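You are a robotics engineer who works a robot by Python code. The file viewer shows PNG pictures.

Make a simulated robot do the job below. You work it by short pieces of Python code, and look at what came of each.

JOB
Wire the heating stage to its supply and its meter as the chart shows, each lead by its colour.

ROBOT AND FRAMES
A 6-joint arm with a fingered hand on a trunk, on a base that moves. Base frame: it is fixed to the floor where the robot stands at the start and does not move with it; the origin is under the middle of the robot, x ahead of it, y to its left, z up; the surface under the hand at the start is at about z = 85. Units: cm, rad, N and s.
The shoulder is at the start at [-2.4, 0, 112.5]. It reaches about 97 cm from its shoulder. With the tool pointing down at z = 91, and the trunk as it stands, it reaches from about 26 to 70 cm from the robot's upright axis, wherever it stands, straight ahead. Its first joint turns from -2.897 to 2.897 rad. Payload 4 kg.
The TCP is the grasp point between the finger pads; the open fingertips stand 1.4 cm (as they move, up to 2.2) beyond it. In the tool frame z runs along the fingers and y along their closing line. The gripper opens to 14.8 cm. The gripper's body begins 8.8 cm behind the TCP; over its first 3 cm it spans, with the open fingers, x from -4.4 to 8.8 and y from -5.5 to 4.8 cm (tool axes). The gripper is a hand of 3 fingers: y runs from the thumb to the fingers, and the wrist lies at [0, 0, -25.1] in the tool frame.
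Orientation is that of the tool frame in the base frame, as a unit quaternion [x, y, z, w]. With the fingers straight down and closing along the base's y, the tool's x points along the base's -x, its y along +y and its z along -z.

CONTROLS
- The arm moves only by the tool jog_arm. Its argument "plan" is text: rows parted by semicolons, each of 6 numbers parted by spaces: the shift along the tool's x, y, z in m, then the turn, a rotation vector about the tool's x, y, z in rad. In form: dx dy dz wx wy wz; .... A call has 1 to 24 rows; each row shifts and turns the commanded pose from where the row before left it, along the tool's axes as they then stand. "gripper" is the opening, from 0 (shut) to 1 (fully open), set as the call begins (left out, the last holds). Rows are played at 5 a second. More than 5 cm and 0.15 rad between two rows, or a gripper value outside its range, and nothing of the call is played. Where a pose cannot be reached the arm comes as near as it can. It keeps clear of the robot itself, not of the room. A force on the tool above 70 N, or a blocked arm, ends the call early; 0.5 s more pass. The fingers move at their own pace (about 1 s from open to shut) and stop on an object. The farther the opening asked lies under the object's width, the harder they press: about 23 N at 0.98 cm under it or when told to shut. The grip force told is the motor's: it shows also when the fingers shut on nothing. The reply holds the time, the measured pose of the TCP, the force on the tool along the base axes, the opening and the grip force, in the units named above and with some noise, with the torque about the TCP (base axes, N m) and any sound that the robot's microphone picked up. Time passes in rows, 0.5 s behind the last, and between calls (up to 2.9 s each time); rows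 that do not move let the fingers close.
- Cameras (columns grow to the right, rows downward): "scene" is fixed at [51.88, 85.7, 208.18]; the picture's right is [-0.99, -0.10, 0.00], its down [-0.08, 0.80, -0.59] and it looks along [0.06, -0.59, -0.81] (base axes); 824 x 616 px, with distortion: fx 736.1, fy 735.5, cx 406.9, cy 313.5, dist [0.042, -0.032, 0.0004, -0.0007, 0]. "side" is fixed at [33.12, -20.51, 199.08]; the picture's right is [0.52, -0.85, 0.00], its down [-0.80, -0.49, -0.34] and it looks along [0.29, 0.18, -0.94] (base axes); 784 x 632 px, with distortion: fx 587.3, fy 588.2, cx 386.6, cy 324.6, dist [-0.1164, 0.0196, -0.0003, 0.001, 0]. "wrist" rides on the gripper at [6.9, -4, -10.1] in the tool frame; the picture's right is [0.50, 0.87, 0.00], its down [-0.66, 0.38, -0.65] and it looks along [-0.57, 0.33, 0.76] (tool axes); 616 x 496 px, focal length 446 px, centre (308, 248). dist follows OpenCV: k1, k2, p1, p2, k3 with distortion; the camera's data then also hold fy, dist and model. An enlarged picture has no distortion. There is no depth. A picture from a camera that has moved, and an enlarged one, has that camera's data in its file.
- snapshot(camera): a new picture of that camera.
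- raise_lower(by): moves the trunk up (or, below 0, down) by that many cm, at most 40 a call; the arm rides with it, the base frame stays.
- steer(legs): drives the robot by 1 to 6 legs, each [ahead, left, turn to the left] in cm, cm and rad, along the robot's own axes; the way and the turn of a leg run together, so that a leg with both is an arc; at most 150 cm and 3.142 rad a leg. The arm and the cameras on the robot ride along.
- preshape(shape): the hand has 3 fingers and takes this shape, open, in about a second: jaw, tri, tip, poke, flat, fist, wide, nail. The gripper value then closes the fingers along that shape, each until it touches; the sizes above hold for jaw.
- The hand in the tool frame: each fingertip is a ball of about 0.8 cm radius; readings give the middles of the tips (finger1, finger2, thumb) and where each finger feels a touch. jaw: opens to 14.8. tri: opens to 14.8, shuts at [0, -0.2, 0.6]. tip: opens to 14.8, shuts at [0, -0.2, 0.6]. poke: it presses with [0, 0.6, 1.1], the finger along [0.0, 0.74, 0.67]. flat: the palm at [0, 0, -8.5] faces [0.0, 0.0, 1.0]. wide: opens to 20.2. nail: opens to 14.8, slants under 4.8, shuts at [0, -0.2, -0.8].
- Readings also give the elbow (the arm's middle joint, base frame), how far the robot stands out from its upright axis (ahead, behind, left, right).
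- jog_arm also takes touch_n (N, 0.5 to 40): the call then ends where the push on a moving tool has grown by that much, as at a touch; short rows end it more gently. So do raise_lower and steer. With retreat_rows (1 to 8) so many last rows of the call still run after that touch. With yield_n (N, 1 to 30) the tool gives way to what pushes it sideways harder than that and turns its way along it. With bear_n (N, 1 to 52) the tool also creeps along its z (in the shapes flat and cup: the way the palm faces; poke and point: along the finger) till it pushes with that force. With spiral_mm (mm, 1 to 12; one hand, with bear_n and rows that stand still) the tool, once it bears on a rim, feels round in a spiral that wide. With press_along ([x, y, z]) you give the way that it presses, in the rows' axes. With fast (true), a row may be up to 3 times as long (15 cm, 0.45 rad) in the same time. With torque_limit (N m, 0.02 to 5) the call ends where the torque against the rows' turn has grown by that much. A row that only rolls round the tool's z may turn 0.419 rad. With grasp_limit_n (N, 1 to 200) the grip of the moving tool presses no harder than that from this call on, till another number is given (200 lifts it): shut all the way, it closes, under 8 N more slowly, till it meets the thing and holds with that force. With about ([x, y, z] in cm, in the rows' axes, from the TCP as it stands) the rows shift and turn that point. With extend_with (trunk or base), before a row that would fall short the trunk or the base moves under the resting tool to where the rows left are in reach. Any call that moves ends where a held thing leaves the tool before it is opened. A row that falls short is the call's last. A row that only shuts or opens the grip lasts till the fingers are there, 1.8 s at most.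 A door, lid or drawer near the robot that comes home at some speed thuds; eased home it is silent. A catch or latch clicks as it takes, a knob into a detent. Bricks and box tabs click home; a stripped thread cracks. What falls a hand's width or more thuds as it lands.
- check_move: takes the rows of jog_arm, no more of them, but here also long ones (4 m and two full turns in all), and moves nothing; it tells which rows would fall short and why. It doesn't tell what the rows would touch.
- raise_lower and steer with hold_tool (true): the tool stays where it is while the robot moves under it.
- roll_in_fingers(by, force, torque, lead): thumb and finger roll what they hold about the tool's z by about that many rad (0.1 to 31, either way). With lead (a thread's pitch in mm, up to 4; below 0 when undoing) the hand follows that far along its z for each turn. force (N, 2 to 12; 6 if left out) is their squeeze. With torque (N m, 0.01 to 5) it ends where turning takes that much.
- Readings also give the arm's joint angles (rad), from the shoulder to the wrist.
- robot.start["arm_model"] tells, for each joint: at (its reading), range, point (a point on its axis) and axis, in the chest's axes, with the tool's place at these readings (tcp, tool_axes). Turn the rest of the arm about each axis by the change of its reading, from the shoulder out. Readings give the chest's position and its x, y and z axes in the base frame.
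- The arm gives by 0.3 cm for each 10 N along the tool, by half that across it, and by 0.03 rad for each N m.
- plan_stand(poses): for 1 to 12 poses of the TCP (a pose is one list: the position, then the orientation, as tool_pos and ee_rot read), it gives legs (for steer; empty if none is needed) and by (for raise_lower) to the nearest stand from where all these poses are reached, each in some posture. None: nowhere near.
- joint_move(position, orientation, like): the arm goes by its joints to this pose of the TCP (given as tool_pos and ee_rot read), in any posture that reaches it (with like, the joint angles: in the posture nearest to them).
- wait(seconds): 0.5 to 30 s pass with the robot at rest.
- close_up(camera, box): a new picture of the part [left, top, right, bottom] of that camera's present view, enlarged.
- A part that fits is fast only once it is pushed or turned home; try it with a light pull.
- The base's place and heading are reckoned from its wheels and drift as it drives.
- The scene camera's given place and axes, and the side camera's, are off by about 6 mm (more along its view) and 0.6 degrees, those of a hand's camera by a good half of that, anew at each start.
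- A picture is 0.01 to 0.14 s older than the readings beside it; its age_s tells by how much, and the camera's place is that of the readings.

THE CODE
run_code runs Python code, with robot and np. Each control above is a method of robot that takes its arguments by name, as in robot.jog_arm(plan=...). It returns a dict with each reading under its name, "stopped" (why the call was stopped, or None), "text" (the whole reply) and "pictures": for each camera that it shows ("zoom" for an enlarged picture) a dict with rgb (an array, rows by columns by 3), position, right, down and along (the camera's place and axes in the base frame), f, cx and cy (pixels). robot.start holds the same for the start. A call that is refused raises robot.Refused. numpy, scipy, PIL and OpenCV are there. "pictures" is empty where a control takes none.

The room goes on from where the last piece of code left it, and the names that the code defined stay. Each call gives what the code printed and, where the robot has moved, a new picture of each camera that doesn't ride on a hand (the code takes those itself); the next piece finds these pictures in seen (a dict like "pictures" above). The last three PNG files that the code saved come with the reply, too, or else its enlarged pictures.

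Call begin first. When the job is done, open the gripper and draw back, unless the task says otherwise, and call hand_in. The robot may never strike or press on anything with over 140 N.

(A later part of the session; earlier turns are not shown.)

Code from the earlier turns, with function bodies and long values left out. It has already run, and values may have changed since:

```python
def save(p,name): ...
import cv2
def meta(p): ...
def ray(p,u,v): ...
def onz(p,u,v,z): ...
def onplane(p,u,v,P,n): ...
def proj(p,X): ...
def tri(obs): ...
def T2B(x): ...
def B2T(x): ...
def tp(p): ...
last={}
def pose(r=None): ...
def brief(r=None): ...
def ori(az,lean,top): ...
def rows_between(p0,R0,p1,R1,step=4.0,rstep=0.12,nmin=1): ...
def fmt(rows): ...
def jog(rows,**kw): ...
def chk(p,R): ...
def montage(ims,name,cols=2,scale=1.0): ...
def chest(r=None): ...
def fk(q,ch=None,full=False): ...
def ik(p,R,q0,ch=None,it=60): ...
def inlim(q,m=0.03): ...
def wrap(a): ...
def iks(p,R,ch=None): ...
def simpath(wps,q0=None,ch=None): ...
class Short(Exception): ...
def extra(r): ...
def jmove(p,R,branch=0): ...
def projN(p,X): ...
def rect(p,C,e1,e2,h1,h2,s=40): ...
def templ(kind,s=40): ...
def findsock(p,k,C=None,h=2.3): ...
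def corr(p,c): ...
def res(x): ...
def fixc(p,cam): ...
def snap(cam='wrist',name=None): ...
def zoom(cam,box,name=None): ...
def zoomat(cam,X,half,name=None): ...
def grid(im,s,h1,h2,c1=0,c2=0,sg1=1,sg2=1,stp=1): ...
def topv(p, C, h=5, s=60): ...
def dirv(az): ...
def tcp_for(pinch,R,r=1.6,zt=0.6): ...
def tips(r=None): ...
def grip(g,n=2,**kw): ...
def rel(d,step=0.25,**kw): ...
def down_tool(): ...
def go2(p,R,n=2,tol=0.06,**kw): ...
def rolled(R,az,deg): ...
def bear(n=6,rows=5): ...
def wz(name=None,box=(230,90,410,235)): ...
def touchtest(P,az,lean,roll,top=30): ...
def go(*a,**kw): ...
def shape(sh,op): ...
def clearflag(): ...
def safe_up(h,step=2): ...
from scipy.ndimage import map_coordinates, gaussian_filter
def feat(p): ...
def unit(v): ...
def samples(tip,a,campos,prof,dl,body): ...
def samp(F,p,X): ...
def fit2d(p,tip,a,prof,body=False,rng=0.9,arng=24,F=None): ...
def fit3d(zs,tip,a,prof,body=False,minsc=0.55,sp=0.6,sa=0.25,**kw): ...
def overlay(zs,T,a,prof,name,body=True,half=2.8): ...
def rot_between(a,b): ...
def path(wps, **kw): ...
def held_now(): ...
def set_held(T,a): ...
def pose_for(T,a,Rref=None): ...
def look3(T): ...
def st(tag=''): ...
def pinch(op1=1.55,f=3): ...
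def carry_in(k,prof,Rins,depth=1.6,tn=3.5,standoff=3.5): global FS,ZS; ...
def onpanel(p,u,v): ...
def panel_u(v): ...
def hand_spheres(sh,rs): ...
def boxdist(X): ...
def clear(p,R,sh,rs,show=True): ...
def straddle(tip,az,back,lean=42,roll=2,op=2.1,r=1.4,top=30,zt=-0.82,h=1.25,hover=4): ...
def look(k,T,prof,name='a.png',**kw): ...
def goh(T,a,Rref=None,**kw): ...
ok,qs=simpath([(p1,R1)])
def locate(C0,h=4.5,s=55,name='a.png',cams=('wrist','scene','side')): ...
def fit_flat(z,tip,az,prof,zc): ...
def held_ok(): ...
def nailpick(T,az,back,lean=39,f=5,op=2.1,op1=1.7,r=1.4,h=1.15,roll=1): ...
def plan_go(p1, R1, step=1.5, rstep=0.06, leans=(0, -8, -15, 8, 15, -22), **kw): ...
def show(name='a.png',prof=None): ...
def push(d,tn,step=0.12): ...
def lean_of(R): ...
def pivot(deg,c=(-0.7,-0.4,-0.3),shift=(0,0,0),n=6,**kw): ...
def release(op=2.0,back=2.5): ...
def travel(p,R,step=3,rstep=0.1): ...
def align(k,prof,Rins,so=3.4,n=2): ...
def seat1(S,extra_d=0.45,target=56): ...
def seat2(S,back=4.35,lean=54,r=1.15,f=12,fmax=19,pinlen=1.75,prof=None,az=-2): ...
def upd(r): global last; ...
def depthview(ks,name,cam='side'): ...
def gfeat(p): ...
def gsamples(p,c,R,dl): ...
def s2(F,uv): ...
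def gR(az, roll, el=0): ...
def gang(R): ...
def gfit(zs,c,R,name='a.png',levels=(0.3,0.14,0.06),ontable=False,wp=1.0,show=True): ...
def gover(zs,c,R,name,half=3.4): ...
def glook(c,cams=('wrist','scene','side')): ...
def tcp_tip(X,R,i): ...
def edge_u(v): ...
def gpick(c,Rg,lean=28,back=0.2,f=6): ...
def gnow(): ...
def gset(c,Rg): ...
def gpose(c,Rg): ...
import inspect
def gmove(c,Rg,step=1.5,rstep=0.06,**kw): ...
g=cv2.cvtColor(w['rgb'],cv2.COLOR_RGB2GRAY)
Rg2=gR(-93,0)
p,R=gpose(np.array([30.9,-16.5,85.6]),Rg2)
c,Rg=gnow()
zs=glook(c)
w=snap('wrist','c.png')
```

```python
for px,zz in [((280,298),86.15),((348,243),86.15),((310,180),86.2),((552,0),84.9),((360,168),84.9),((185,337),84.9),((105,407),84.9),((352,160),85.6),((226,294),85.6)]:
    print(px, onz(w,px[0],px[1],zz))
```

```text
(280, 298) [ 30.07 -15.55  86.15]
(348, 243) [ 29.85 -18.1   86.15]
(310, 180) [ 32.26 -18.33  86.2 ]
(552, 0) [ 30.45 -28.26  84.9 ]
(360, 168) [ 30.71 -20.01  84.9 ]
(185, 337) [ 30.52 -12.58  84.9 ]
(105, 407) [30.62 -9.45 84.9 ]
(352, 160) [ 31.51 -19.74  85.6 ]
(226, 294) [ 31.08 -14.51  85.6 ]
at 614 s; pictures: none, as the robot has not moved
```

```python
grip(3.5/14.8,3)
print(tips())
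p,R=pose(); go(p+[0,0,3.5],R,0.5,0.03)
w=snap('wrist','c.png')
```

```text
grip 3.3 0.2 [[1.7, 0.94, -1.06], [-2.16, 1.12, -0.81], [0.01, -2.58, -0.82]] F [-0.42 -0.3   1.39] ['touch: [-, -, [-0.51, -2.95, -0.17]]']
[[ 30.81 -18.9   87.61]
 [ 28.88 -16.07  85.8 ]
 [ 33.16 -16.31  85.85]]
go err 0.12 cm 0.000 rad p [ 30.88 -17.72  89.35] q [ 0.71 -0.09  0.    1.96 -0.34  0.81  2.2 ] F [0.51 0.06 0.7 ] []
at 617 s; pictures: scene, side, c.png
```

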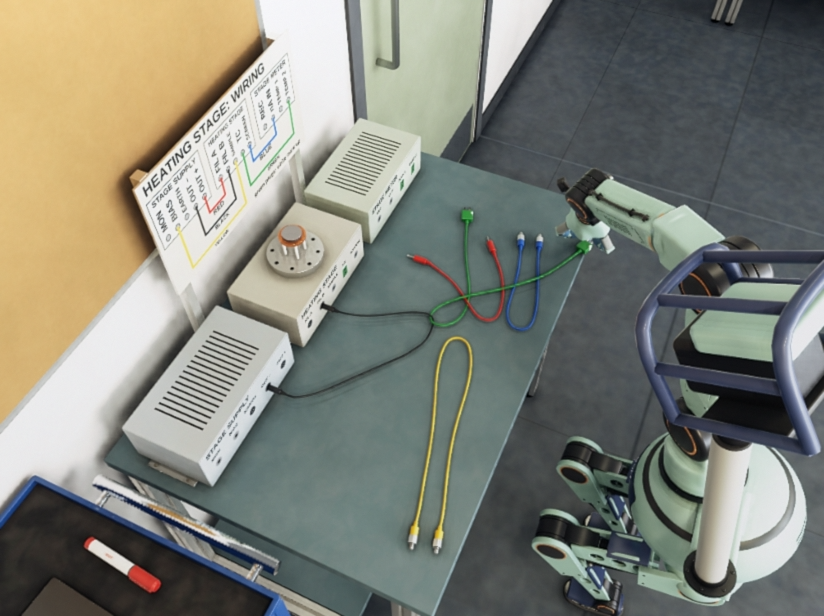

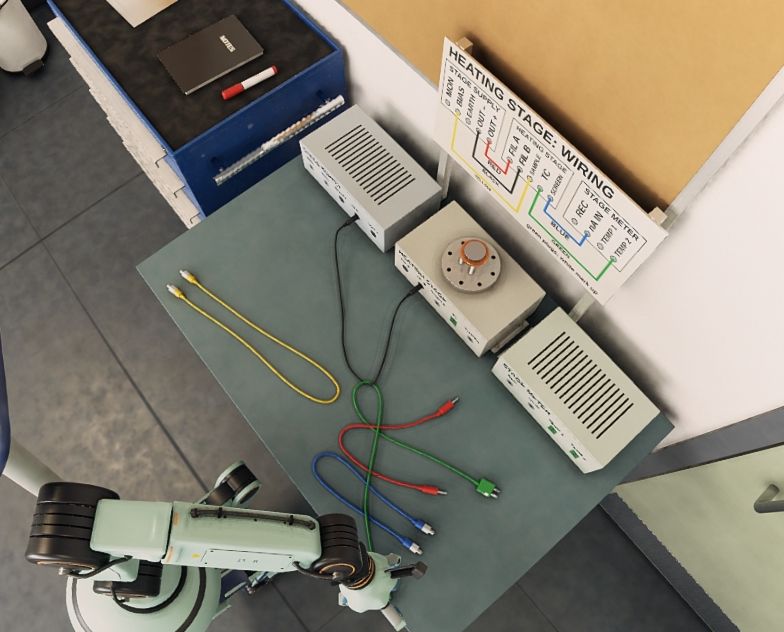

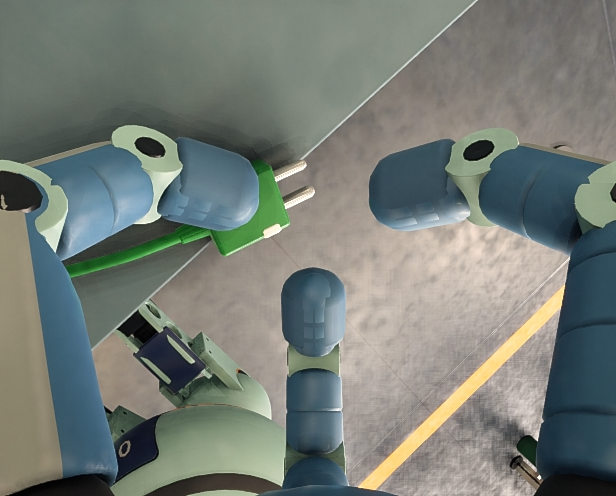

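```python
p,R=pose(); go(np.array([p[0],p[1],96.]),R,1.5,0.03)
shape('tip',10)
p,R=pose(); go(np.array([30,-16.5,91.]),R,1.5,0.03)
c=np.array([30.9,-16.8,85.6]); zs=glook(c); c,Rg,sc=gfit(zs,c,gR(-108,0),'a.png',ontable=True); w=snap('wrist','c.png')
print(last['fingertips'],last['opening'])
```

```text
go err 0.10 cm 0.001 rad p [ 30.88 -17.82  96.01] q [ 0.74 -0.14  0.    1.81 -0.27  0.98  2.09] F [-0.38 -0.13 -0.3 ] []
grip 9.88 0.0 [[5.08, 2.89, 0.58], [-4.99, 2.94, 0.71], [-0.05, -5.86, 0.61]] F [ 0.03 -0.09  0.07] []
go err 0.37 cm 0.002 rad p [ 30.08 -16.23  90.76] q [ 0.7  -0.15  0.    1.97 -0.33  0.85  2.19] F [-0.13 -0.25 -0.5 ] []
gfit c [ 31.07 -16.34  85.73] az -111.5 roll 4.1 el -0.9 scores [0.63 0.14 0.22 0.14 0.39 0.14]
[[5.08, 2.89, 0.58], [-4.99, 2.94, 0.71], [-0.05, -5.86, 0.61]] 9.91
at 624 s; pictures: scene, side, a.png, c.png
```

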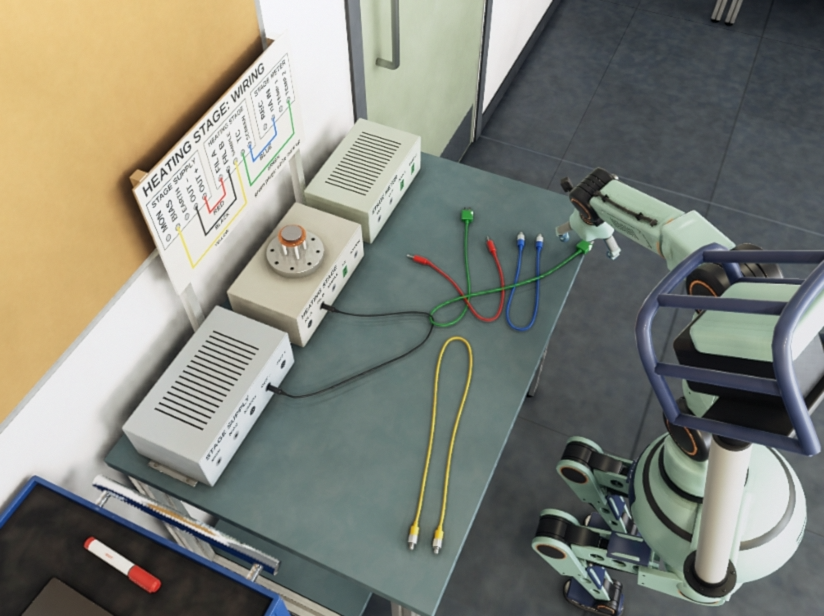

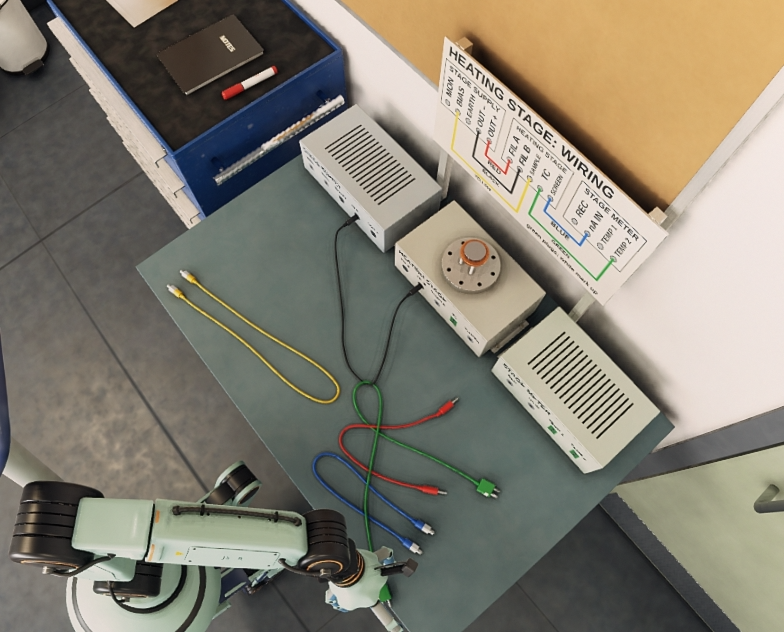

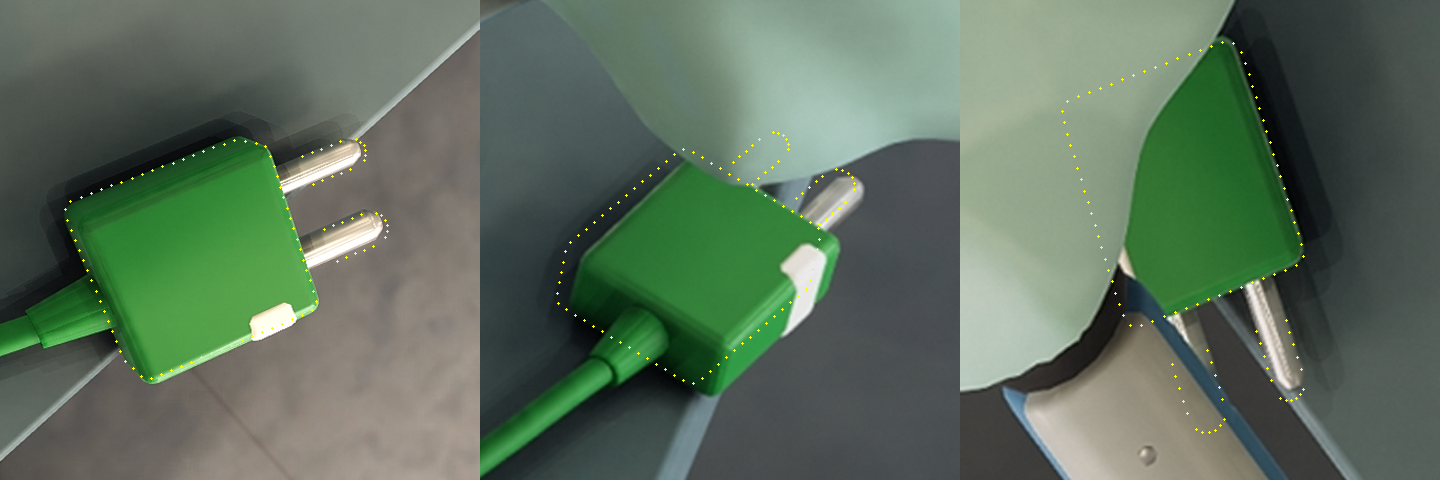

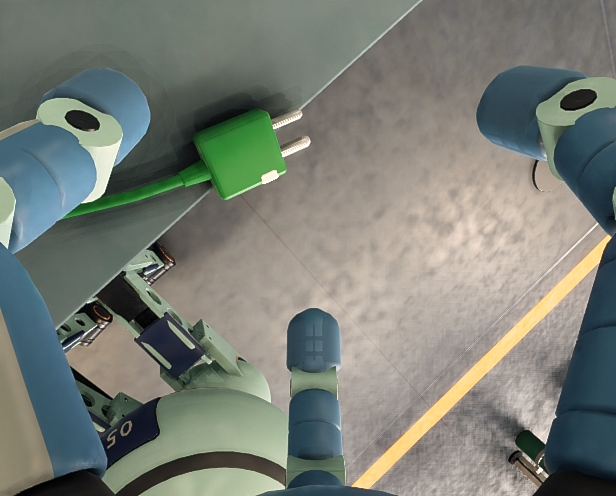

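```python
GC,GRg=np.array([31.0,-16.3,85.6]),gR(-111.5,0)
tl=np.array(last['fingertips'])
for az in (-111.5,-100,-90,-75):
  for lean in (0,20,40):
    for roll in (30,50,65):
        R=rolled(ori(az,lean,30),az,roll)
        X=np.array([29.6,-16.2,84.2]); p=X-R@tl[1]
        s=iks(p,R)
        print(az,lean,roll,'z',np.round(R[:,2],2),'wrist',np.round(p-25.1*R[:,2],0),[ (np.round(q,2).tolist(),ok) for q,ok in s if q[5]>0])
am=robot.start['arm_model']; print(am)
```

```text
-111.5 0 30 z [ 0.47 -0.18 -0.87] wrist [ 21. -16. 109.] [([1.11, -0.01, 0.0, 2.02, 0.83, 0.77, 1.4], True)]
-111.5 0 50 z [ 0.71 -0.28 -0.64] wrist [ 13. -13. 105.] [([1.25, -0.08, 0.0, 2.27, 1.5, 0.79, 0.71], True)]
-111.5 0 65 z [ 0.84 -0.33 -0.42] wrist [  9. -11. 100.] [([1.33, -0.03, 0.0, 2.44, 1.89, 1.02, 0.28], True)]
-111.5 20 30 z [ 0.31 -0.49 -0.81] wrist [ 24.  -7. 109.] [([0.89, -0.15, 0.0, 2.14, 0.21, 0.38, 2.11], True)]
-111.5 20 50 z [ 0.54 -0.58 -0.6 ] wrist [ 17.  -5. 104.] [([1.0, -0.24, 0.0, 2.41, 1.96, 0.28, 0.43], True)]
-111.5 20 65 z [ 0.67 -0.63 -0.4 ] wrist [13. -3. 99.] [([1.07, -0.22, 0.0, 2.59, 2.52, 0.65, -0.08], False)]
-111.5 40 30 z [ 0.12 -0.74 -0.66] wrist [ 29.  -0. 105.] [([0.6, -0.15, 0.0, 2.21, -1.07, 0.54, -2.79], True)]
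-111.5 40 50 z [ 0.31 -0.81 -0.49] wrist [ 22.   2. 102.] [([0.64, -0.25, 0.0, 2.45, -1.94, 0.44, -1.74], True)]
-111.5 40 65 z [ 0.41 -0.85 -0.32] wrist [19.  4. 98.] [([0.66, -0.25, 0.0, 2.61, -2.48, 0.67, -1.04], False)]
-100 0 30 z [ 0.49 -0.09 -0.87] wrist [ 21. -18. 109.] [([1.13, 0.03, 0.0, 1.97, 0.86, 0.88, 1.2], True)]
-100 0 50 z [ 0.75 -0.13 -0.64] wrist [ 13. -16. 105.] [([1.29, 0.01, 0.0, 2.19, 1.4, 0.97, 0.63], True)]
-100 0 65 z [ 0.89 -0.16 -0.42] wrist [  8. -15. 100.] [([1.38, 0.07, 0.0, 2.32, 1.7, 1.19, 0.28], True)]
-100 20 30 z [ 0.4  -0.42 -0.81] wrist [ 23.  -9. 109.] [([0.95, -0.15, 0.0, 2.15, 0.61, 0.43, 1.53], True)]
-100 20 50 z [ 0.65 -0.46 -0.6 ] wrist [ 15.  -7. 104.] [([1.12, -0.2, 0.0, 2.39, 1.75, 0.53, 0.44], True)]
-100 20 65 z [ 0.78 -0.48 -0.4 ] wrist [10. -7. 99.] [([1.22, -0.14, 0.0, 2.54, 2.15, 0.86, 0.06], False)]
-100 40 30 z [ 0.27 -0.7  -0.66] wrist [ 26.  -1. 105.] [([0.68, -0.21, 0.0, 2.28, -1.1, 0.32, -2.93], True)]
-100 40 50 z [ 0.47 -0.73 -0.49] wrist [ 19.   0. 102.] [([0.79, -0.28, 0.0, 2.5, -2.74, 0.29, -1.13], True)]
-100 40 65 z [ 0.57 -0.75 -0.32] wrist [15.  1. 98.] [([0.87, -0.25, 0.0, 2.65, -3.13, 0.65, -0.62], False)]
-90 0 30 z [ 0.5   0.   -0.87] wrist [ 21. -19. 109.] [([1.14, 0.07, 0.0, 1.92, 0.86, 0.98, 1.04], True)]
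-90 0 50 z [ 0.77  0.   -0.64] wrist [ 13. -19. 105.] [([1.3, 0.08, 0.0, 2.1, 1.32, 1.11, 0.56], True)]
-90 0 65 z [ 0.91  0.   -0.42] wrist [  8. -19. 100.] [([1.39, 0.15, 0.0, 2.21, 1.56, 1.31, 0.27], True)]
-90 20 30 z [ 0.47 -0.34 -0.81] wrist [ 21. -10. 109.] [([1.01, -0.13, 0.0, 2.14, 0.83, 0.52, 1.15], True)]
-90 20 50 z [ 0.72 -0.34 -0.6 ] wrist [ 14. -10. 104.] [([1.2, -0.14, 0.0, 2.34, 1.63, 0.73, 0.39], True)]
-90 20 65 z [ 0.85 -0.34 -0.4 ] wrist [  9. -10.  99.] [([1.31, -0.05, 0.0, 2.46, 1.93, 1.03, 0.1], True)]
-90 40 30 z [ 0.38 -0.64 -0.66] wrist [ 23.  -2. 105.] [([0.76, -0.24, 0.0, 2.32, -0.94, 0.12, 3.03], False)]
-90 40 50 z [ 0.59 -0.64 -0.49] wrist [ 16.  -2. 102.] [([0.94, -0.27, 0.0, 2.51, 2.64, 0.37, -0.41], True)]
-90 40 65 z [ 0.69 -0.64 -0.32] wrist [12. -2. 98.] [([1.05, -0.21, 0.0, 2.64, 2.65, 0.77, -0.33], False)]
-75 0 30 z [ 0.48  0.13 -0.87] wrist [ 22. -21. 109.] [([1.14, 0.13, 0.0, 1.84, 0.84, 1.12, 0.84], True)]
-75 0 50 z [ 0.74  0.2  -0.64] wrist [ 14. -23. 105.] [([1.3, 0.18, 0.0, 1.96, 1.2, 1.29, 0.47], True)]
-75 0 65 z [ 0.88  0.23 -0.42] wrist [ 10. -24. 100.] [([1.38, 0.27, 0.0, 2.03, 1.39, 1.48, 0.26], True)]
-75 20 30 z [ 0.54 -0.21 -0.81] wrist [ 20. -12. 109.] [([1.08, -0.09, 0.0, 2.12, 0.98, 0.7, 0.76], True)]
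-75 20 50 z [ 0.78 -0.14 -0.6 ] wrist [ 12. -14. 104.] [([1.28, -0.03, 0.0, 2.24, 1.48, 0.98, 0.3], True)]
-75 20 65 z [ 0.91 -0.11 -0.4 ] wrist [  8. -16.  99.] [([1.38, 0.08, 0.0, 2.32, 1.68, 1.24, 0.1], True)]
-75 40 30 z [ 0.54 -0.52 -0.66] wrist [ 20.  -4. 105.] [([0.91, -0.24, 0.0, 2.35, 1.5, 0.22, 0.34], True)]
-75 40 50 z [ 0.73 -0.47 -0.49] wrist [ 13.  -6. 102.] [([1.13, -0.2, 0.0, 2.48, 2.04, 0.67, -0.09], True)]
-75 40 65 z [ 0.84 -0.44 -0.32] wrist [ 9. -7. 98.] [([1.26, -0.09, 0.0, 2.56, 2.16, 1.03, -0.15], False)]
{'at': [0.89274, -0.14294, 0.0, 1.59122, 0.10385, 1.60884, -2.45411], 'range': [[-2.86234, 2.86234], [-1.46608, 2.05949], [0.0, 0.0], [0.03491, 2.56563], [-2.86234, 2.86234], [-2.00713, 2.00713], [-3.00197, 3.00197]], 'point': [[3.0, 0.0, -16.75], [3.0, 0.0, 0.0], [2.0, 1.25, 11.12], [2.02, 1.22, 37.6], [8.61, -6.96, 42.73], [23.24, -25.13, 45.6], [24.17, -25.13, 38.66]], 'axis': [[0.0, 0.0, -1.0], [0.7788, 0.6272, 0.0], [0.0, 0.0, 0.0], [0.7788, 0.6272, 0.0], [0.6225, -0.773, 0.1223], [0.7667, 0.6337, 0.1029], [0.1332, -0.0002, -0.9911]], 'slides': [False, False, False, False, False, False, False], 'tcp': [26.58, -25.14, 20.75], 'tool_axes': [[-0.9911, 0.0012, -0.1332], [0.0012, 1.0, -0.0001], [0.1332, -0.0002, -0.9911]]}
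at 624 s; pictures: none, as the robot has not moved
```

```python
RF=rolled(ori(-90,0,30),-90,65)
p,R=pose(); go(np.array([26,-17,95.]),R,1.5,0.03)
grip(7/14.8,2)
tl=np.array(last['fingertips']); print(tl)
def ftip(X,R=None): 
    R=RF if R is None else R
    return np.array(X,float)-R@tl[1]
Rm=rolled(ori(-90,5,30),-90,30)
wps=[(ftip([25,-16.2,92],Rm),Rm),(ftip([25.5,-16.1,88]),RF),(ftip([26.5,-16.1,84.0]),RF)]
qs=simpath(wps); print(len(qs), np.round(qs[0][::4],2))
```

```text
go err 0.22 cm 0.009 rad p [ 25.98 -17.19  95.11] q [ 0.84 -0.23  0.    1.96 -0.22  0.92  1.98] F [-0.22 -0.6   1.  ] []
grip 6.95 0.0 [[3.62, 2.07, 0.57], [-3.63, 2.1, 0.65], [-0.08, -4.31, 0.58]] F [-0.03  0.27  0.05] []
[[ 3.62  2.07  0.57]
 [-3.63  2.1   0.65]
 [-0.08 -4.31  0.58]]
Traceback (most recent call last):
  File "code89", line 10, in <module>
    qs=simpath(wps); print(len(qs), np.round(qs[0][::4],2))
                                             ~~~~~^^^^^
TypeError: 'bool' object is not subscriptable
at 626 s; pictures: scene, side
```

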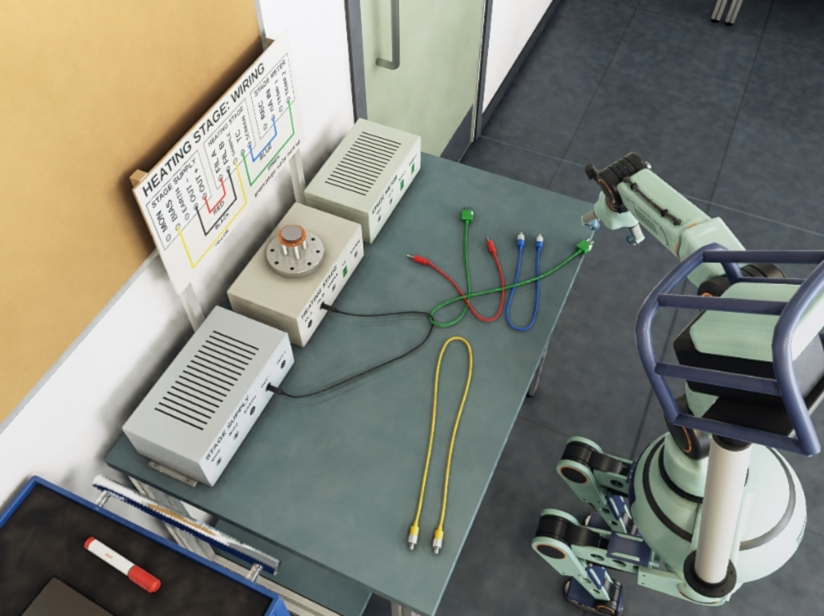

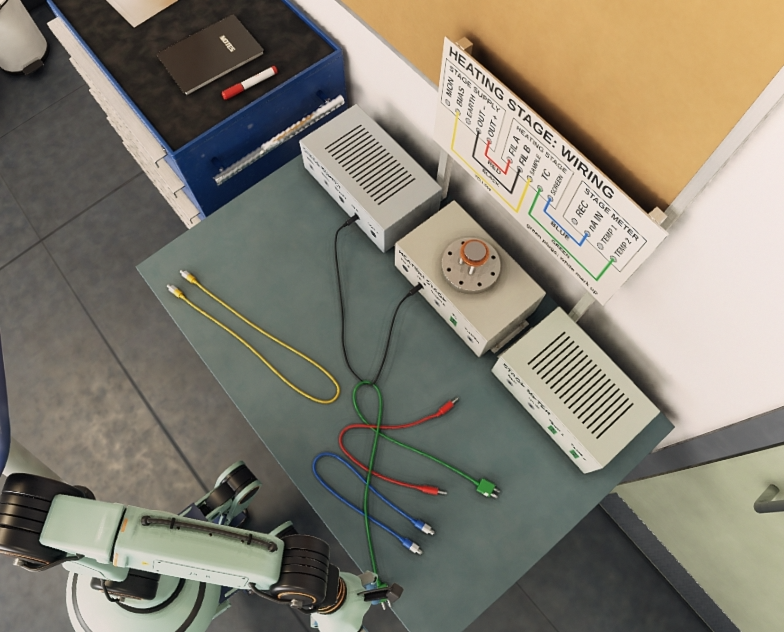

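```python
print(qs[0], np.round(qs[1][::4],2))
if qs[0]:
    for p,R in wps: go(p,R,1.5,0.07)
    print(tips()); w=snap('wrist','c.png')
```

```text
True [[ 0.84 -0.23  0.    1.96 -0.22  0.92  1.99]
 [ 0.93 -0.23  0.    1.96 -0.01  0.89  1.79]
 [ 1.03 -0.22  0.    1.95  0.2   0.89  1.59]
 [ 1.12 -0.2   0.    1.95  0.41  0.93  1.4 ]
 [ 1.2  -0.17  0.    1.95  0.59  0.99  1.24]
 [ 1.27 -0.13  0.    1.95  0.74  1.06  1.11]
 [ 1.33 -0.1   0.    1.98  0.89  1.11  0.97]
 [ 1.39 -0.08  0.    2.05  1.05  1.14  0.8 ]
 [ 1.45 -0.05  0.    2.12  1.19  1.2   0.64]
 [ 1.49 -0.    0.    2.17  1.31  1.27  0.49]
 [ 1.52  0.06  0.    2.22  1.42  1.36  0.36]
 [ 1.5   0.13  0.    2.26  1.49  1.38  0.24]]
go err 0.08 cm 0.003 rad p [ 27.67 -18.19  94.56] q [ 1.3  -0.11  0.    1.94  0.81  1.11  1.05] F [-0.73 -0.35  0.  ] []
go err 0.14 cm 0.004 rad p [ 26.56 -18.26  91.6 ] q [1.53 0.1  0.   2.23 1.46 1.41 0.3 ] F [-0.03  0.09  0.5 ] []
go err 0.29 cm 0.008 rad p [ 27.22 -18.15  87.39] q [1.48 0.17 0.   2.28 1.52 1.36 0.18] F [-0.51 -0.06  0.1 ] []
[[ 27.72 -22.33  87.17]
 [ 26.3  -16.06  83.82]
 [ 29.32 -15.94  90.49]]
at 632 s; pictures: scene, side, c.png
```

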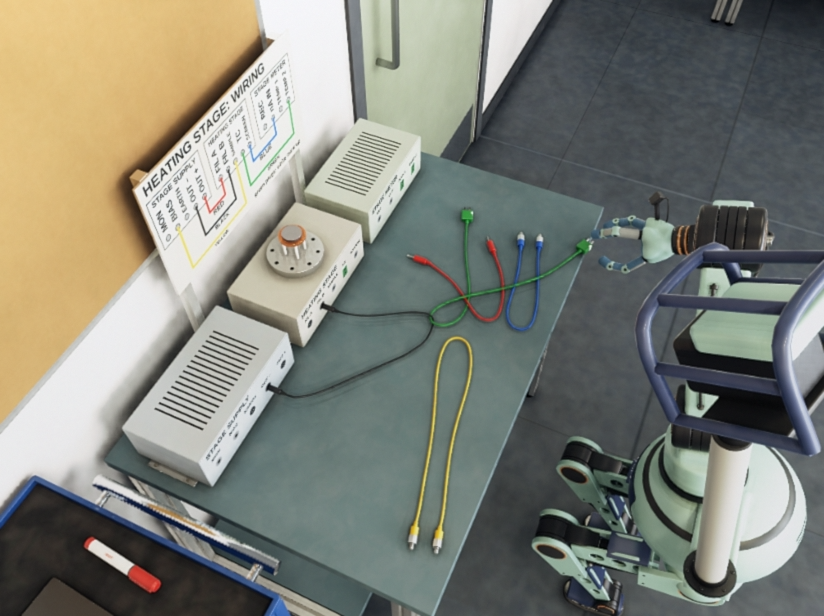

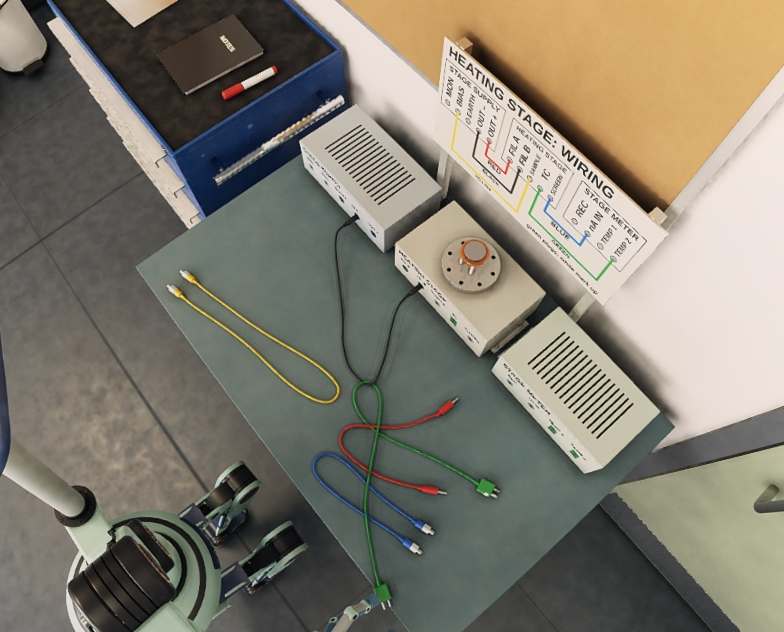

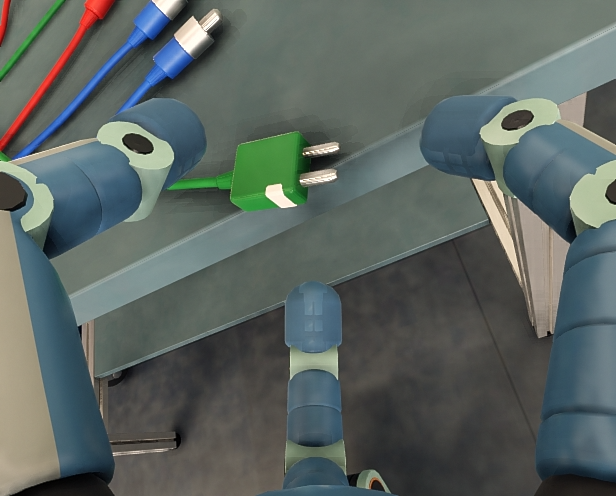

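```python
tl=np.array(last['fingertips'])
go(ftip([28.6,-16.1,83.8]),RF,0.6,0.03)
go(ftip([30.1,-16.1,83.8]),RF,0.1,0.03,touch_n=2.0)
print(last['stopped'],tips()[1],last['force'],extra(last) if 0 else '')
zs=glook(GC); c,Rg,sc=gfit(zs,GC,GRg,'a.png',ontable=True)
```

```text
go err 0.15 cm 0.006 rad p [ 29.64 -18.29  87.43] q [1.41 0.17 0.   2.26 1.56 1.32 0.21] F [0.73 1.3  0.9 ] []
STOP stopped in row 12: the force on the tool changed by as much as was asked; the commanded pose now lies on the row's line, as far along as the tool got
go err 0.59 cm 0.006 rad p [ 30.47 -18.19  87.51] q [1.39 0.17 0.   2.25 1.57 1.3  0.22] F [-0.63 -0.32  0.2 ] ['touch: [-, [-4.01, 1.87, 1.55], -]', "stopped in row 12: the force on the tool changed by as much as was asked; the commanded pose now lies on the row's line, as far along as the tool got"]
stopped in row 12: the force on the tool changed by as much as was asked; the commanded pose now lies on the row's line, as far along as the tool got [ 29.43 -15.92  83.84] [-0.7, -0.1, 0.2] 
gfit c [ 30.89 -16.36  85.61] az -109.3 roll 1.4 el 2.0 scores [ 0.56  0.76  0.54  0.32  0.13 -0.04]
at 636 s; pictures: scene, side, a.png
```

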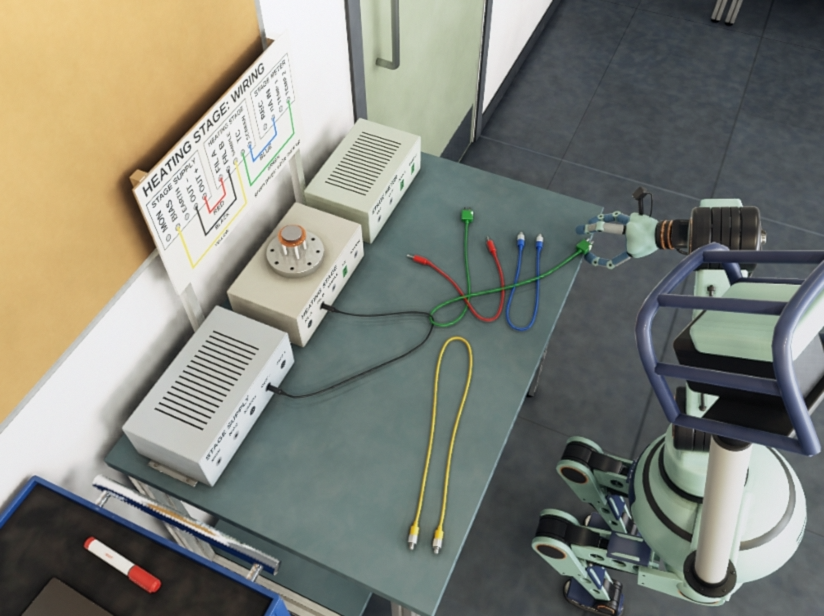

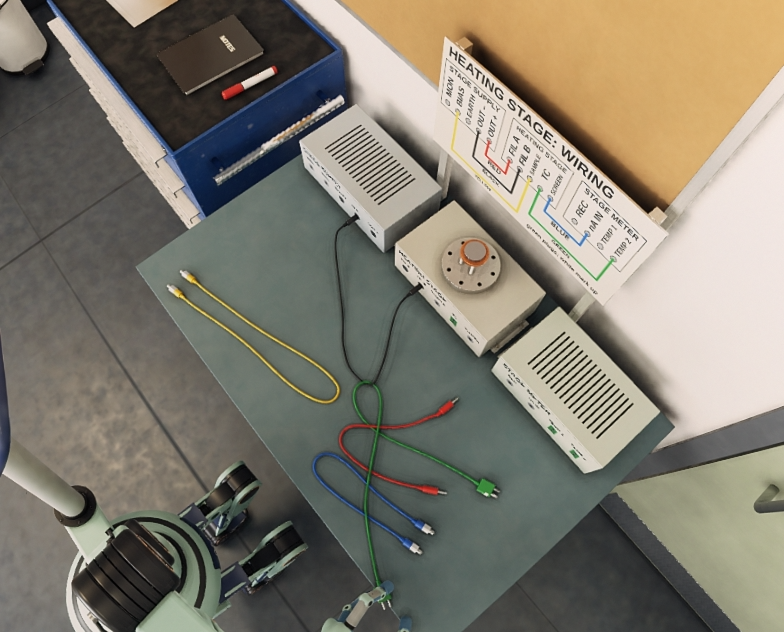

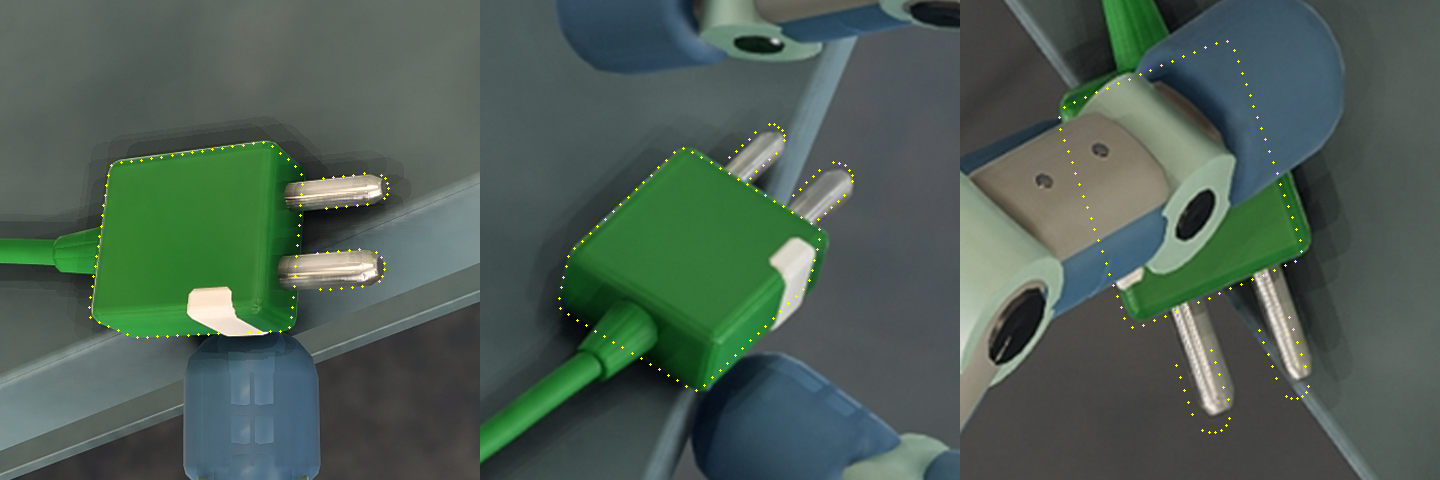

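```python
GC,GRg=c,Rg
def fpath(pts,step=0.15,**kw):
    return path([(ftip(X),RF,step,0.03) for X in pts],**kw)
fpath([(29.3,-16.05,83.9),(29.3,-16.05,85.0),(29.42,-16.08,85.5)])
print(tips()[1],last['force'],extra.__code__.co_argcount)
zs=glook(GC+[0,0,0.5]); montage(zs,'b.png',cols=3,scale=0.7)
```

```text
[ 29.34 -15.87  85.29] [-0.1, -0.2, -0.6] 1
at 639 s; pictures: scene, side, b.png
```

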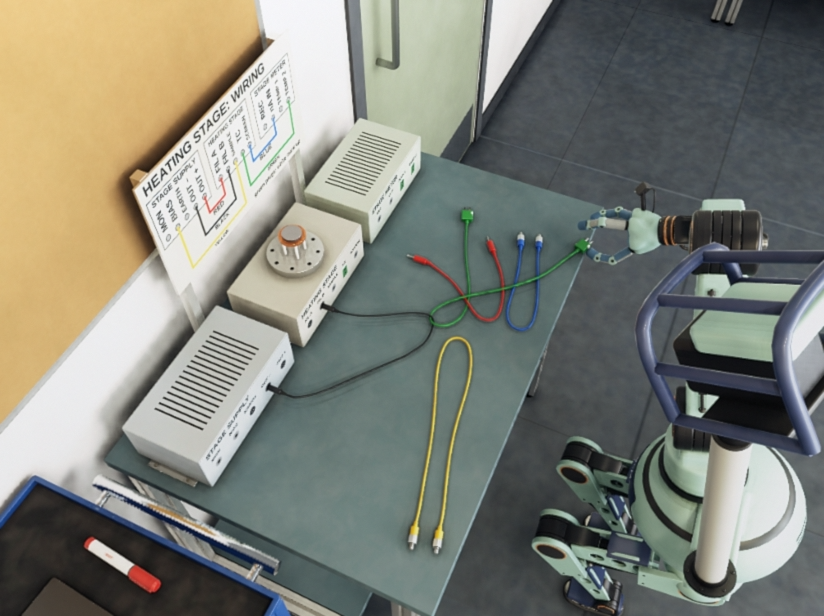

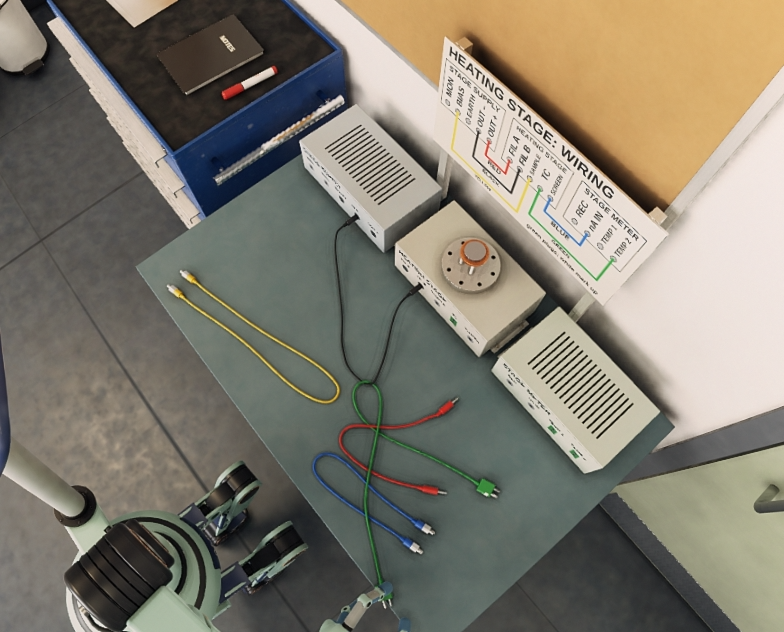

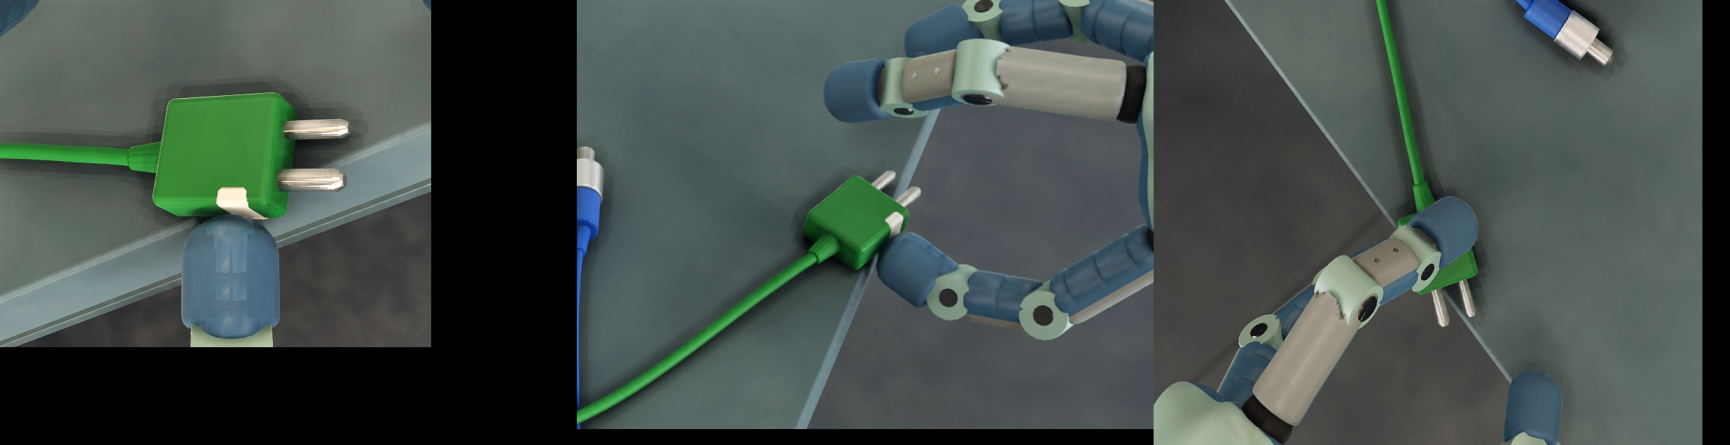

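```python
c,Rg,sc=gfit(zs,GC+[0.3,0,0],GRg,'a.png',ontable=True)
print(last['text'])
```

```text
gfit c [ 31.42 -16.45  85.65] az -113.6 roll 0.6 el 3.9 scores [0.51 0.8  0.26 0.01 0.24 0.16]
t: 639.1
tool_pos: [23.06, -26.79, 88.98]
ee_rot: [0.654, -0.533, 0.503, -0.188]
force: [-0.1, -0.2, -0.6]
wrist_torque: [0.01, -0.01, 0.03]
opening: 7.01
finger_force: 0.1
shape: tip
fingertips: [[3.62, 2.07, 0.57], [-3.83, 2.14, 0.63], [-0.08, -4.31, 0.58]]
joint angles: [1.403, 0.133, 0.0, 2.244, 1.559, 1.314, 0.257]
elbow: [10.72, 5.2, 122.21]
joints allow a turn about the tool's z of: [2.618, -3.142]
trunk travel left (down, up): [-2.7, 29.0]
robot x, y, heading: [5.25, 15.77, -0.32]
stands out: [33.7, 31.1, 35.9, 42.5]
chest position: [1.12, 17.26, 87.94]
chest axes: [[0.9208, -0.3059, -0.242], [0.3153, 0.949, 0.0], [0.2297, -0.0763, 0.9703]]
at 639 s; pictures: a.png
```

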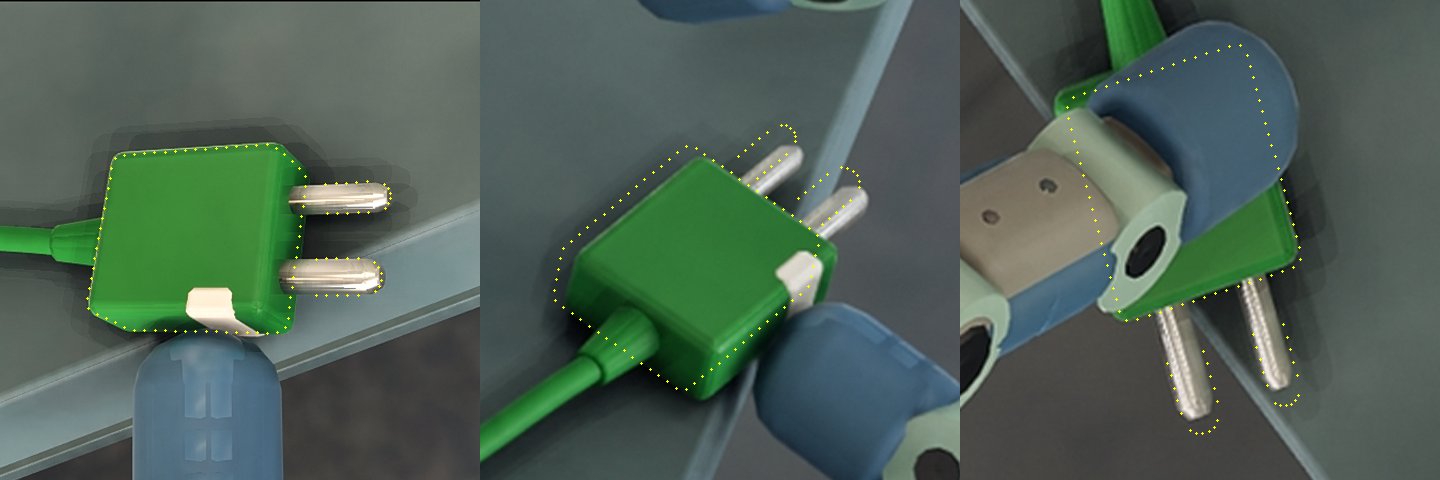

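```python
GC,GRg=c,Rg
fpath([(26,-16.05,85.3)],step=0.6)
go(ftip([25.5,-16.1,89]),RF,1.2,0.05)
RG=ori(-113,28,30)
go(ftip([26,-15.5,92],Rm),Rm,1.5,0.07)
go(tcp_for(np.array([GC[0],GC[1],90.5]),RG,r=4.9,zt=0.6),RG,1.5,0.07)
print(tips())
zs=glook(GC); c,Rg,sc=gfit(zs,GC,GRg,'a.png',ontable=True); w=snap('wrist','c.png')
def edge_w(w,vs=(-22,-19,-14,-12)):
    g=cv2.cvtColor(w['rgb'],cv2.COLOR_RGB2GRAY).astype(np.float32); out=[]
    for v in vs:
        us=np.arange(29.5,31.5,0.02); X=np.stack([us,np.full_like(us,v),np.full_like(us,84.9)],1)
        acc=0
        for dv in np.linspace(-0.4,0.4,9):
            q=projN(w,X+[0,dv,0]); acc=acc+map_coordinates(g,[q[:,1],q[:,0]],order=1)
        d=np.gradient(acc/9); i=np.argmax(d); out.append((v,round(us[i],2),round(float(d[i]),1)))
    return out
print(edge_w(w))
```

```text
go err 0.11 cm 0.006 rad p [ 26.44 -18.17  92.68] q [1.54 0.08 0.   2.22 1.45 1.42 0.33] F [-0.1   0.28  0.9 ] []
go err 0.03 cm 0.009 rad p [ 28.71 -17.52  94.55] q [ 1.26 -0.12  0.    1.94  0.79  1.08  1.1 ] F [ 0.89 -0.44  0.7 ] []
go err 0.13 cm 0.006 rad p [ 30.64 -18.3   92.14] q [ 0.7  -0.01  0.    1.76 -0.35  1.1   2.49] F [-0.03 -0.22  0.5 ] []
[[ 29.12 -21.94  93.58]
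 [ 27.83 -15.28  90.52]
 [ 34.71 -18.17  90.6 ]]
gfit c [ 31.2  -16.46  85.54] az -113.3 roll 1.0 el 0.1 scores [0.4  0.22 0.57 0.52 0.   0.03]
[(-22, np.float64(30.36), 27.2), (-19, np.float64(30.38), 22.7), (-14, np.float64(30.12), 21.1), (-12, np.float64(30.48), 41.6)]
at 647 s; pictures: scene, side, a.png, c.png
```

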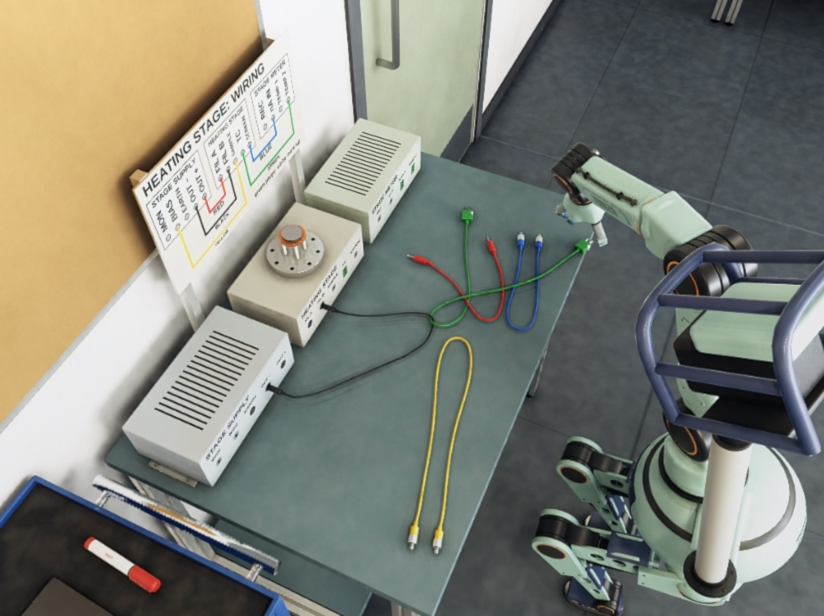

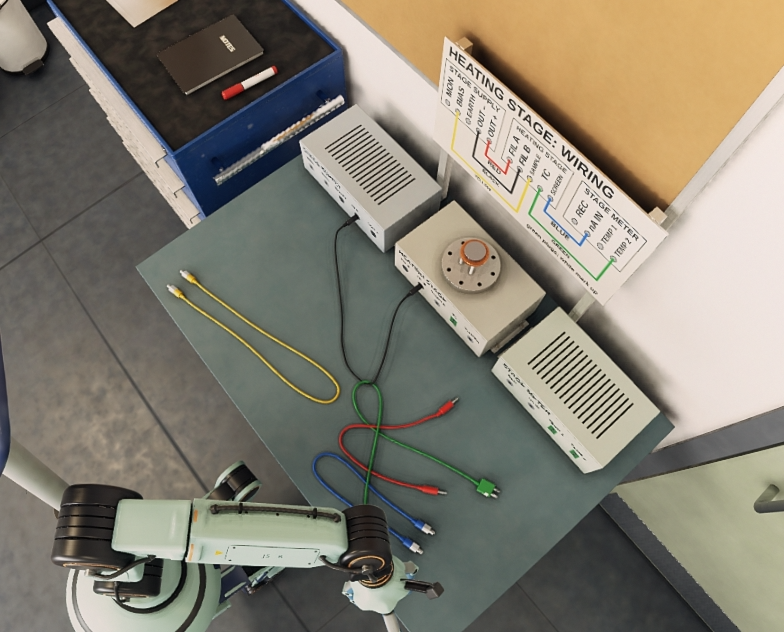

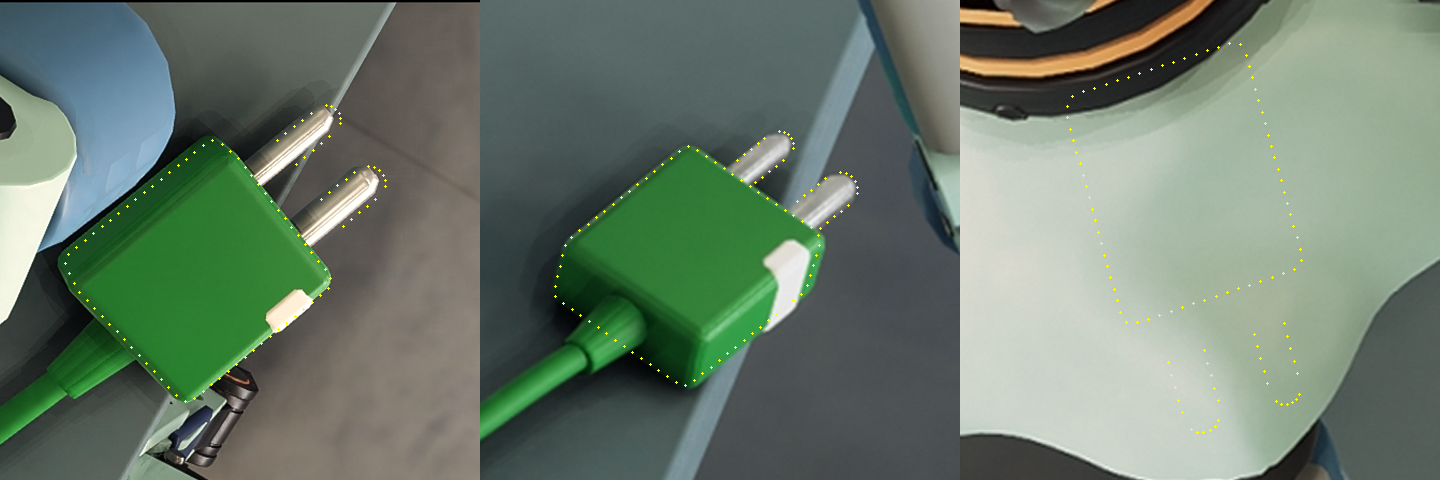

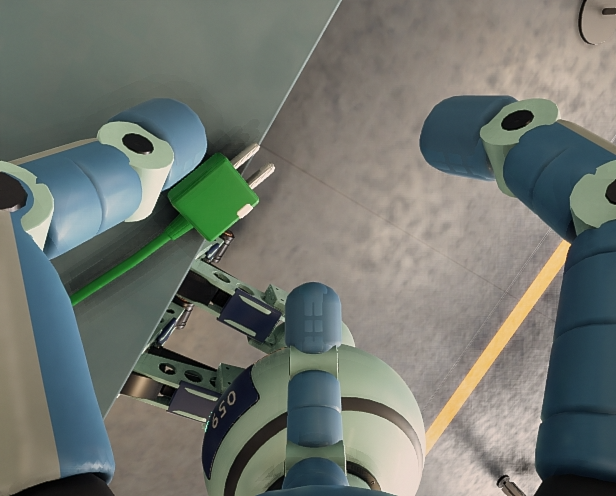

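```python
GC=np.array([31.25,-16.46,85.6])
grip(3.6/14.8,2)
P=GC+[0,0,0.42]
go(tcp_for(P+[0,0,1.5],RG,r=2.3,zt=0.6),RG,0.8,0.05)
go(tcp_for(P,RG,r=2.3,zt=0.6),RG,0.3,0.05,touch_n=3)
print(tips())
grip(0,4,grasp_limit_n=3)
t0=tips(); print(t0, (t0[1]+t0[2])/2)
w=snap('wrist','c.png'); print(edge_w(w))
zs=glook(GC,('wrist','scene')); c,Rg,sc=gfit(zs,GC,GRg,'a.png',ontable=True)
```

```text
grip 3.4 0.1 [[2.2, 1.2, 0.65], [-2.2, 1.28, 0.63], [0.06, -2.63, 0.56]] F [-0.12  0.05  0.2 ] []
go err 0.06 cm 0.005 rad p [ 31.01 -17.16  88.56] q [ 0.65  0.01  0.    1.83 -0.39  1.03  2.58] F [0.06 1.08 0.1 ] []
go err 0.23 cm 0.008 rad p [ 31.12 -17.17  87.25] q [ 0.65  0.02  0.    1.86 -0.41  0.99  2.6 ] F [ 0.6  -0.22  2.5 ] ['touch: [-, -, [-0.5, -2.78, 1.48]]']
[[ 30.25 -19.4   87.94]
 [ 29.25 -15.45  86.08]
 [ 33.41 -17.26  86.18]]
grip 1.87 3.2 [[0.56, 0.31, 0.6], [-2.09, 1.27, 0.54], [0.07, -2.13, 0.58]] F [0.15 0.01 0.06] ['touch: [[0.1, 0.04, 1.12], [-1.73, 0.59, 0.67], [-0.41, -1.48, 0.62]]']
[[ 30.78 -17.95  86.99]
 [ 29.42 -15.61  86.19]
 [ 33.06 -17.33  86.21]] [ 31.24 -16.47  86.2 ]
[(-22, np.float64(30.34), 24.6), (-19, np.float64(30.06), 6.0), (-14, np.float64(31.2), 2.1), (-12, np.float64(30.44), 10.1)]
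gfit c [ 31.02 -16.49  85.63] az -112.9 roll 0.1 el 1.6 scores [0.25 0.07 0.29 0.07]
at 653 s; pictures: scene, side, c.png, a.png
```

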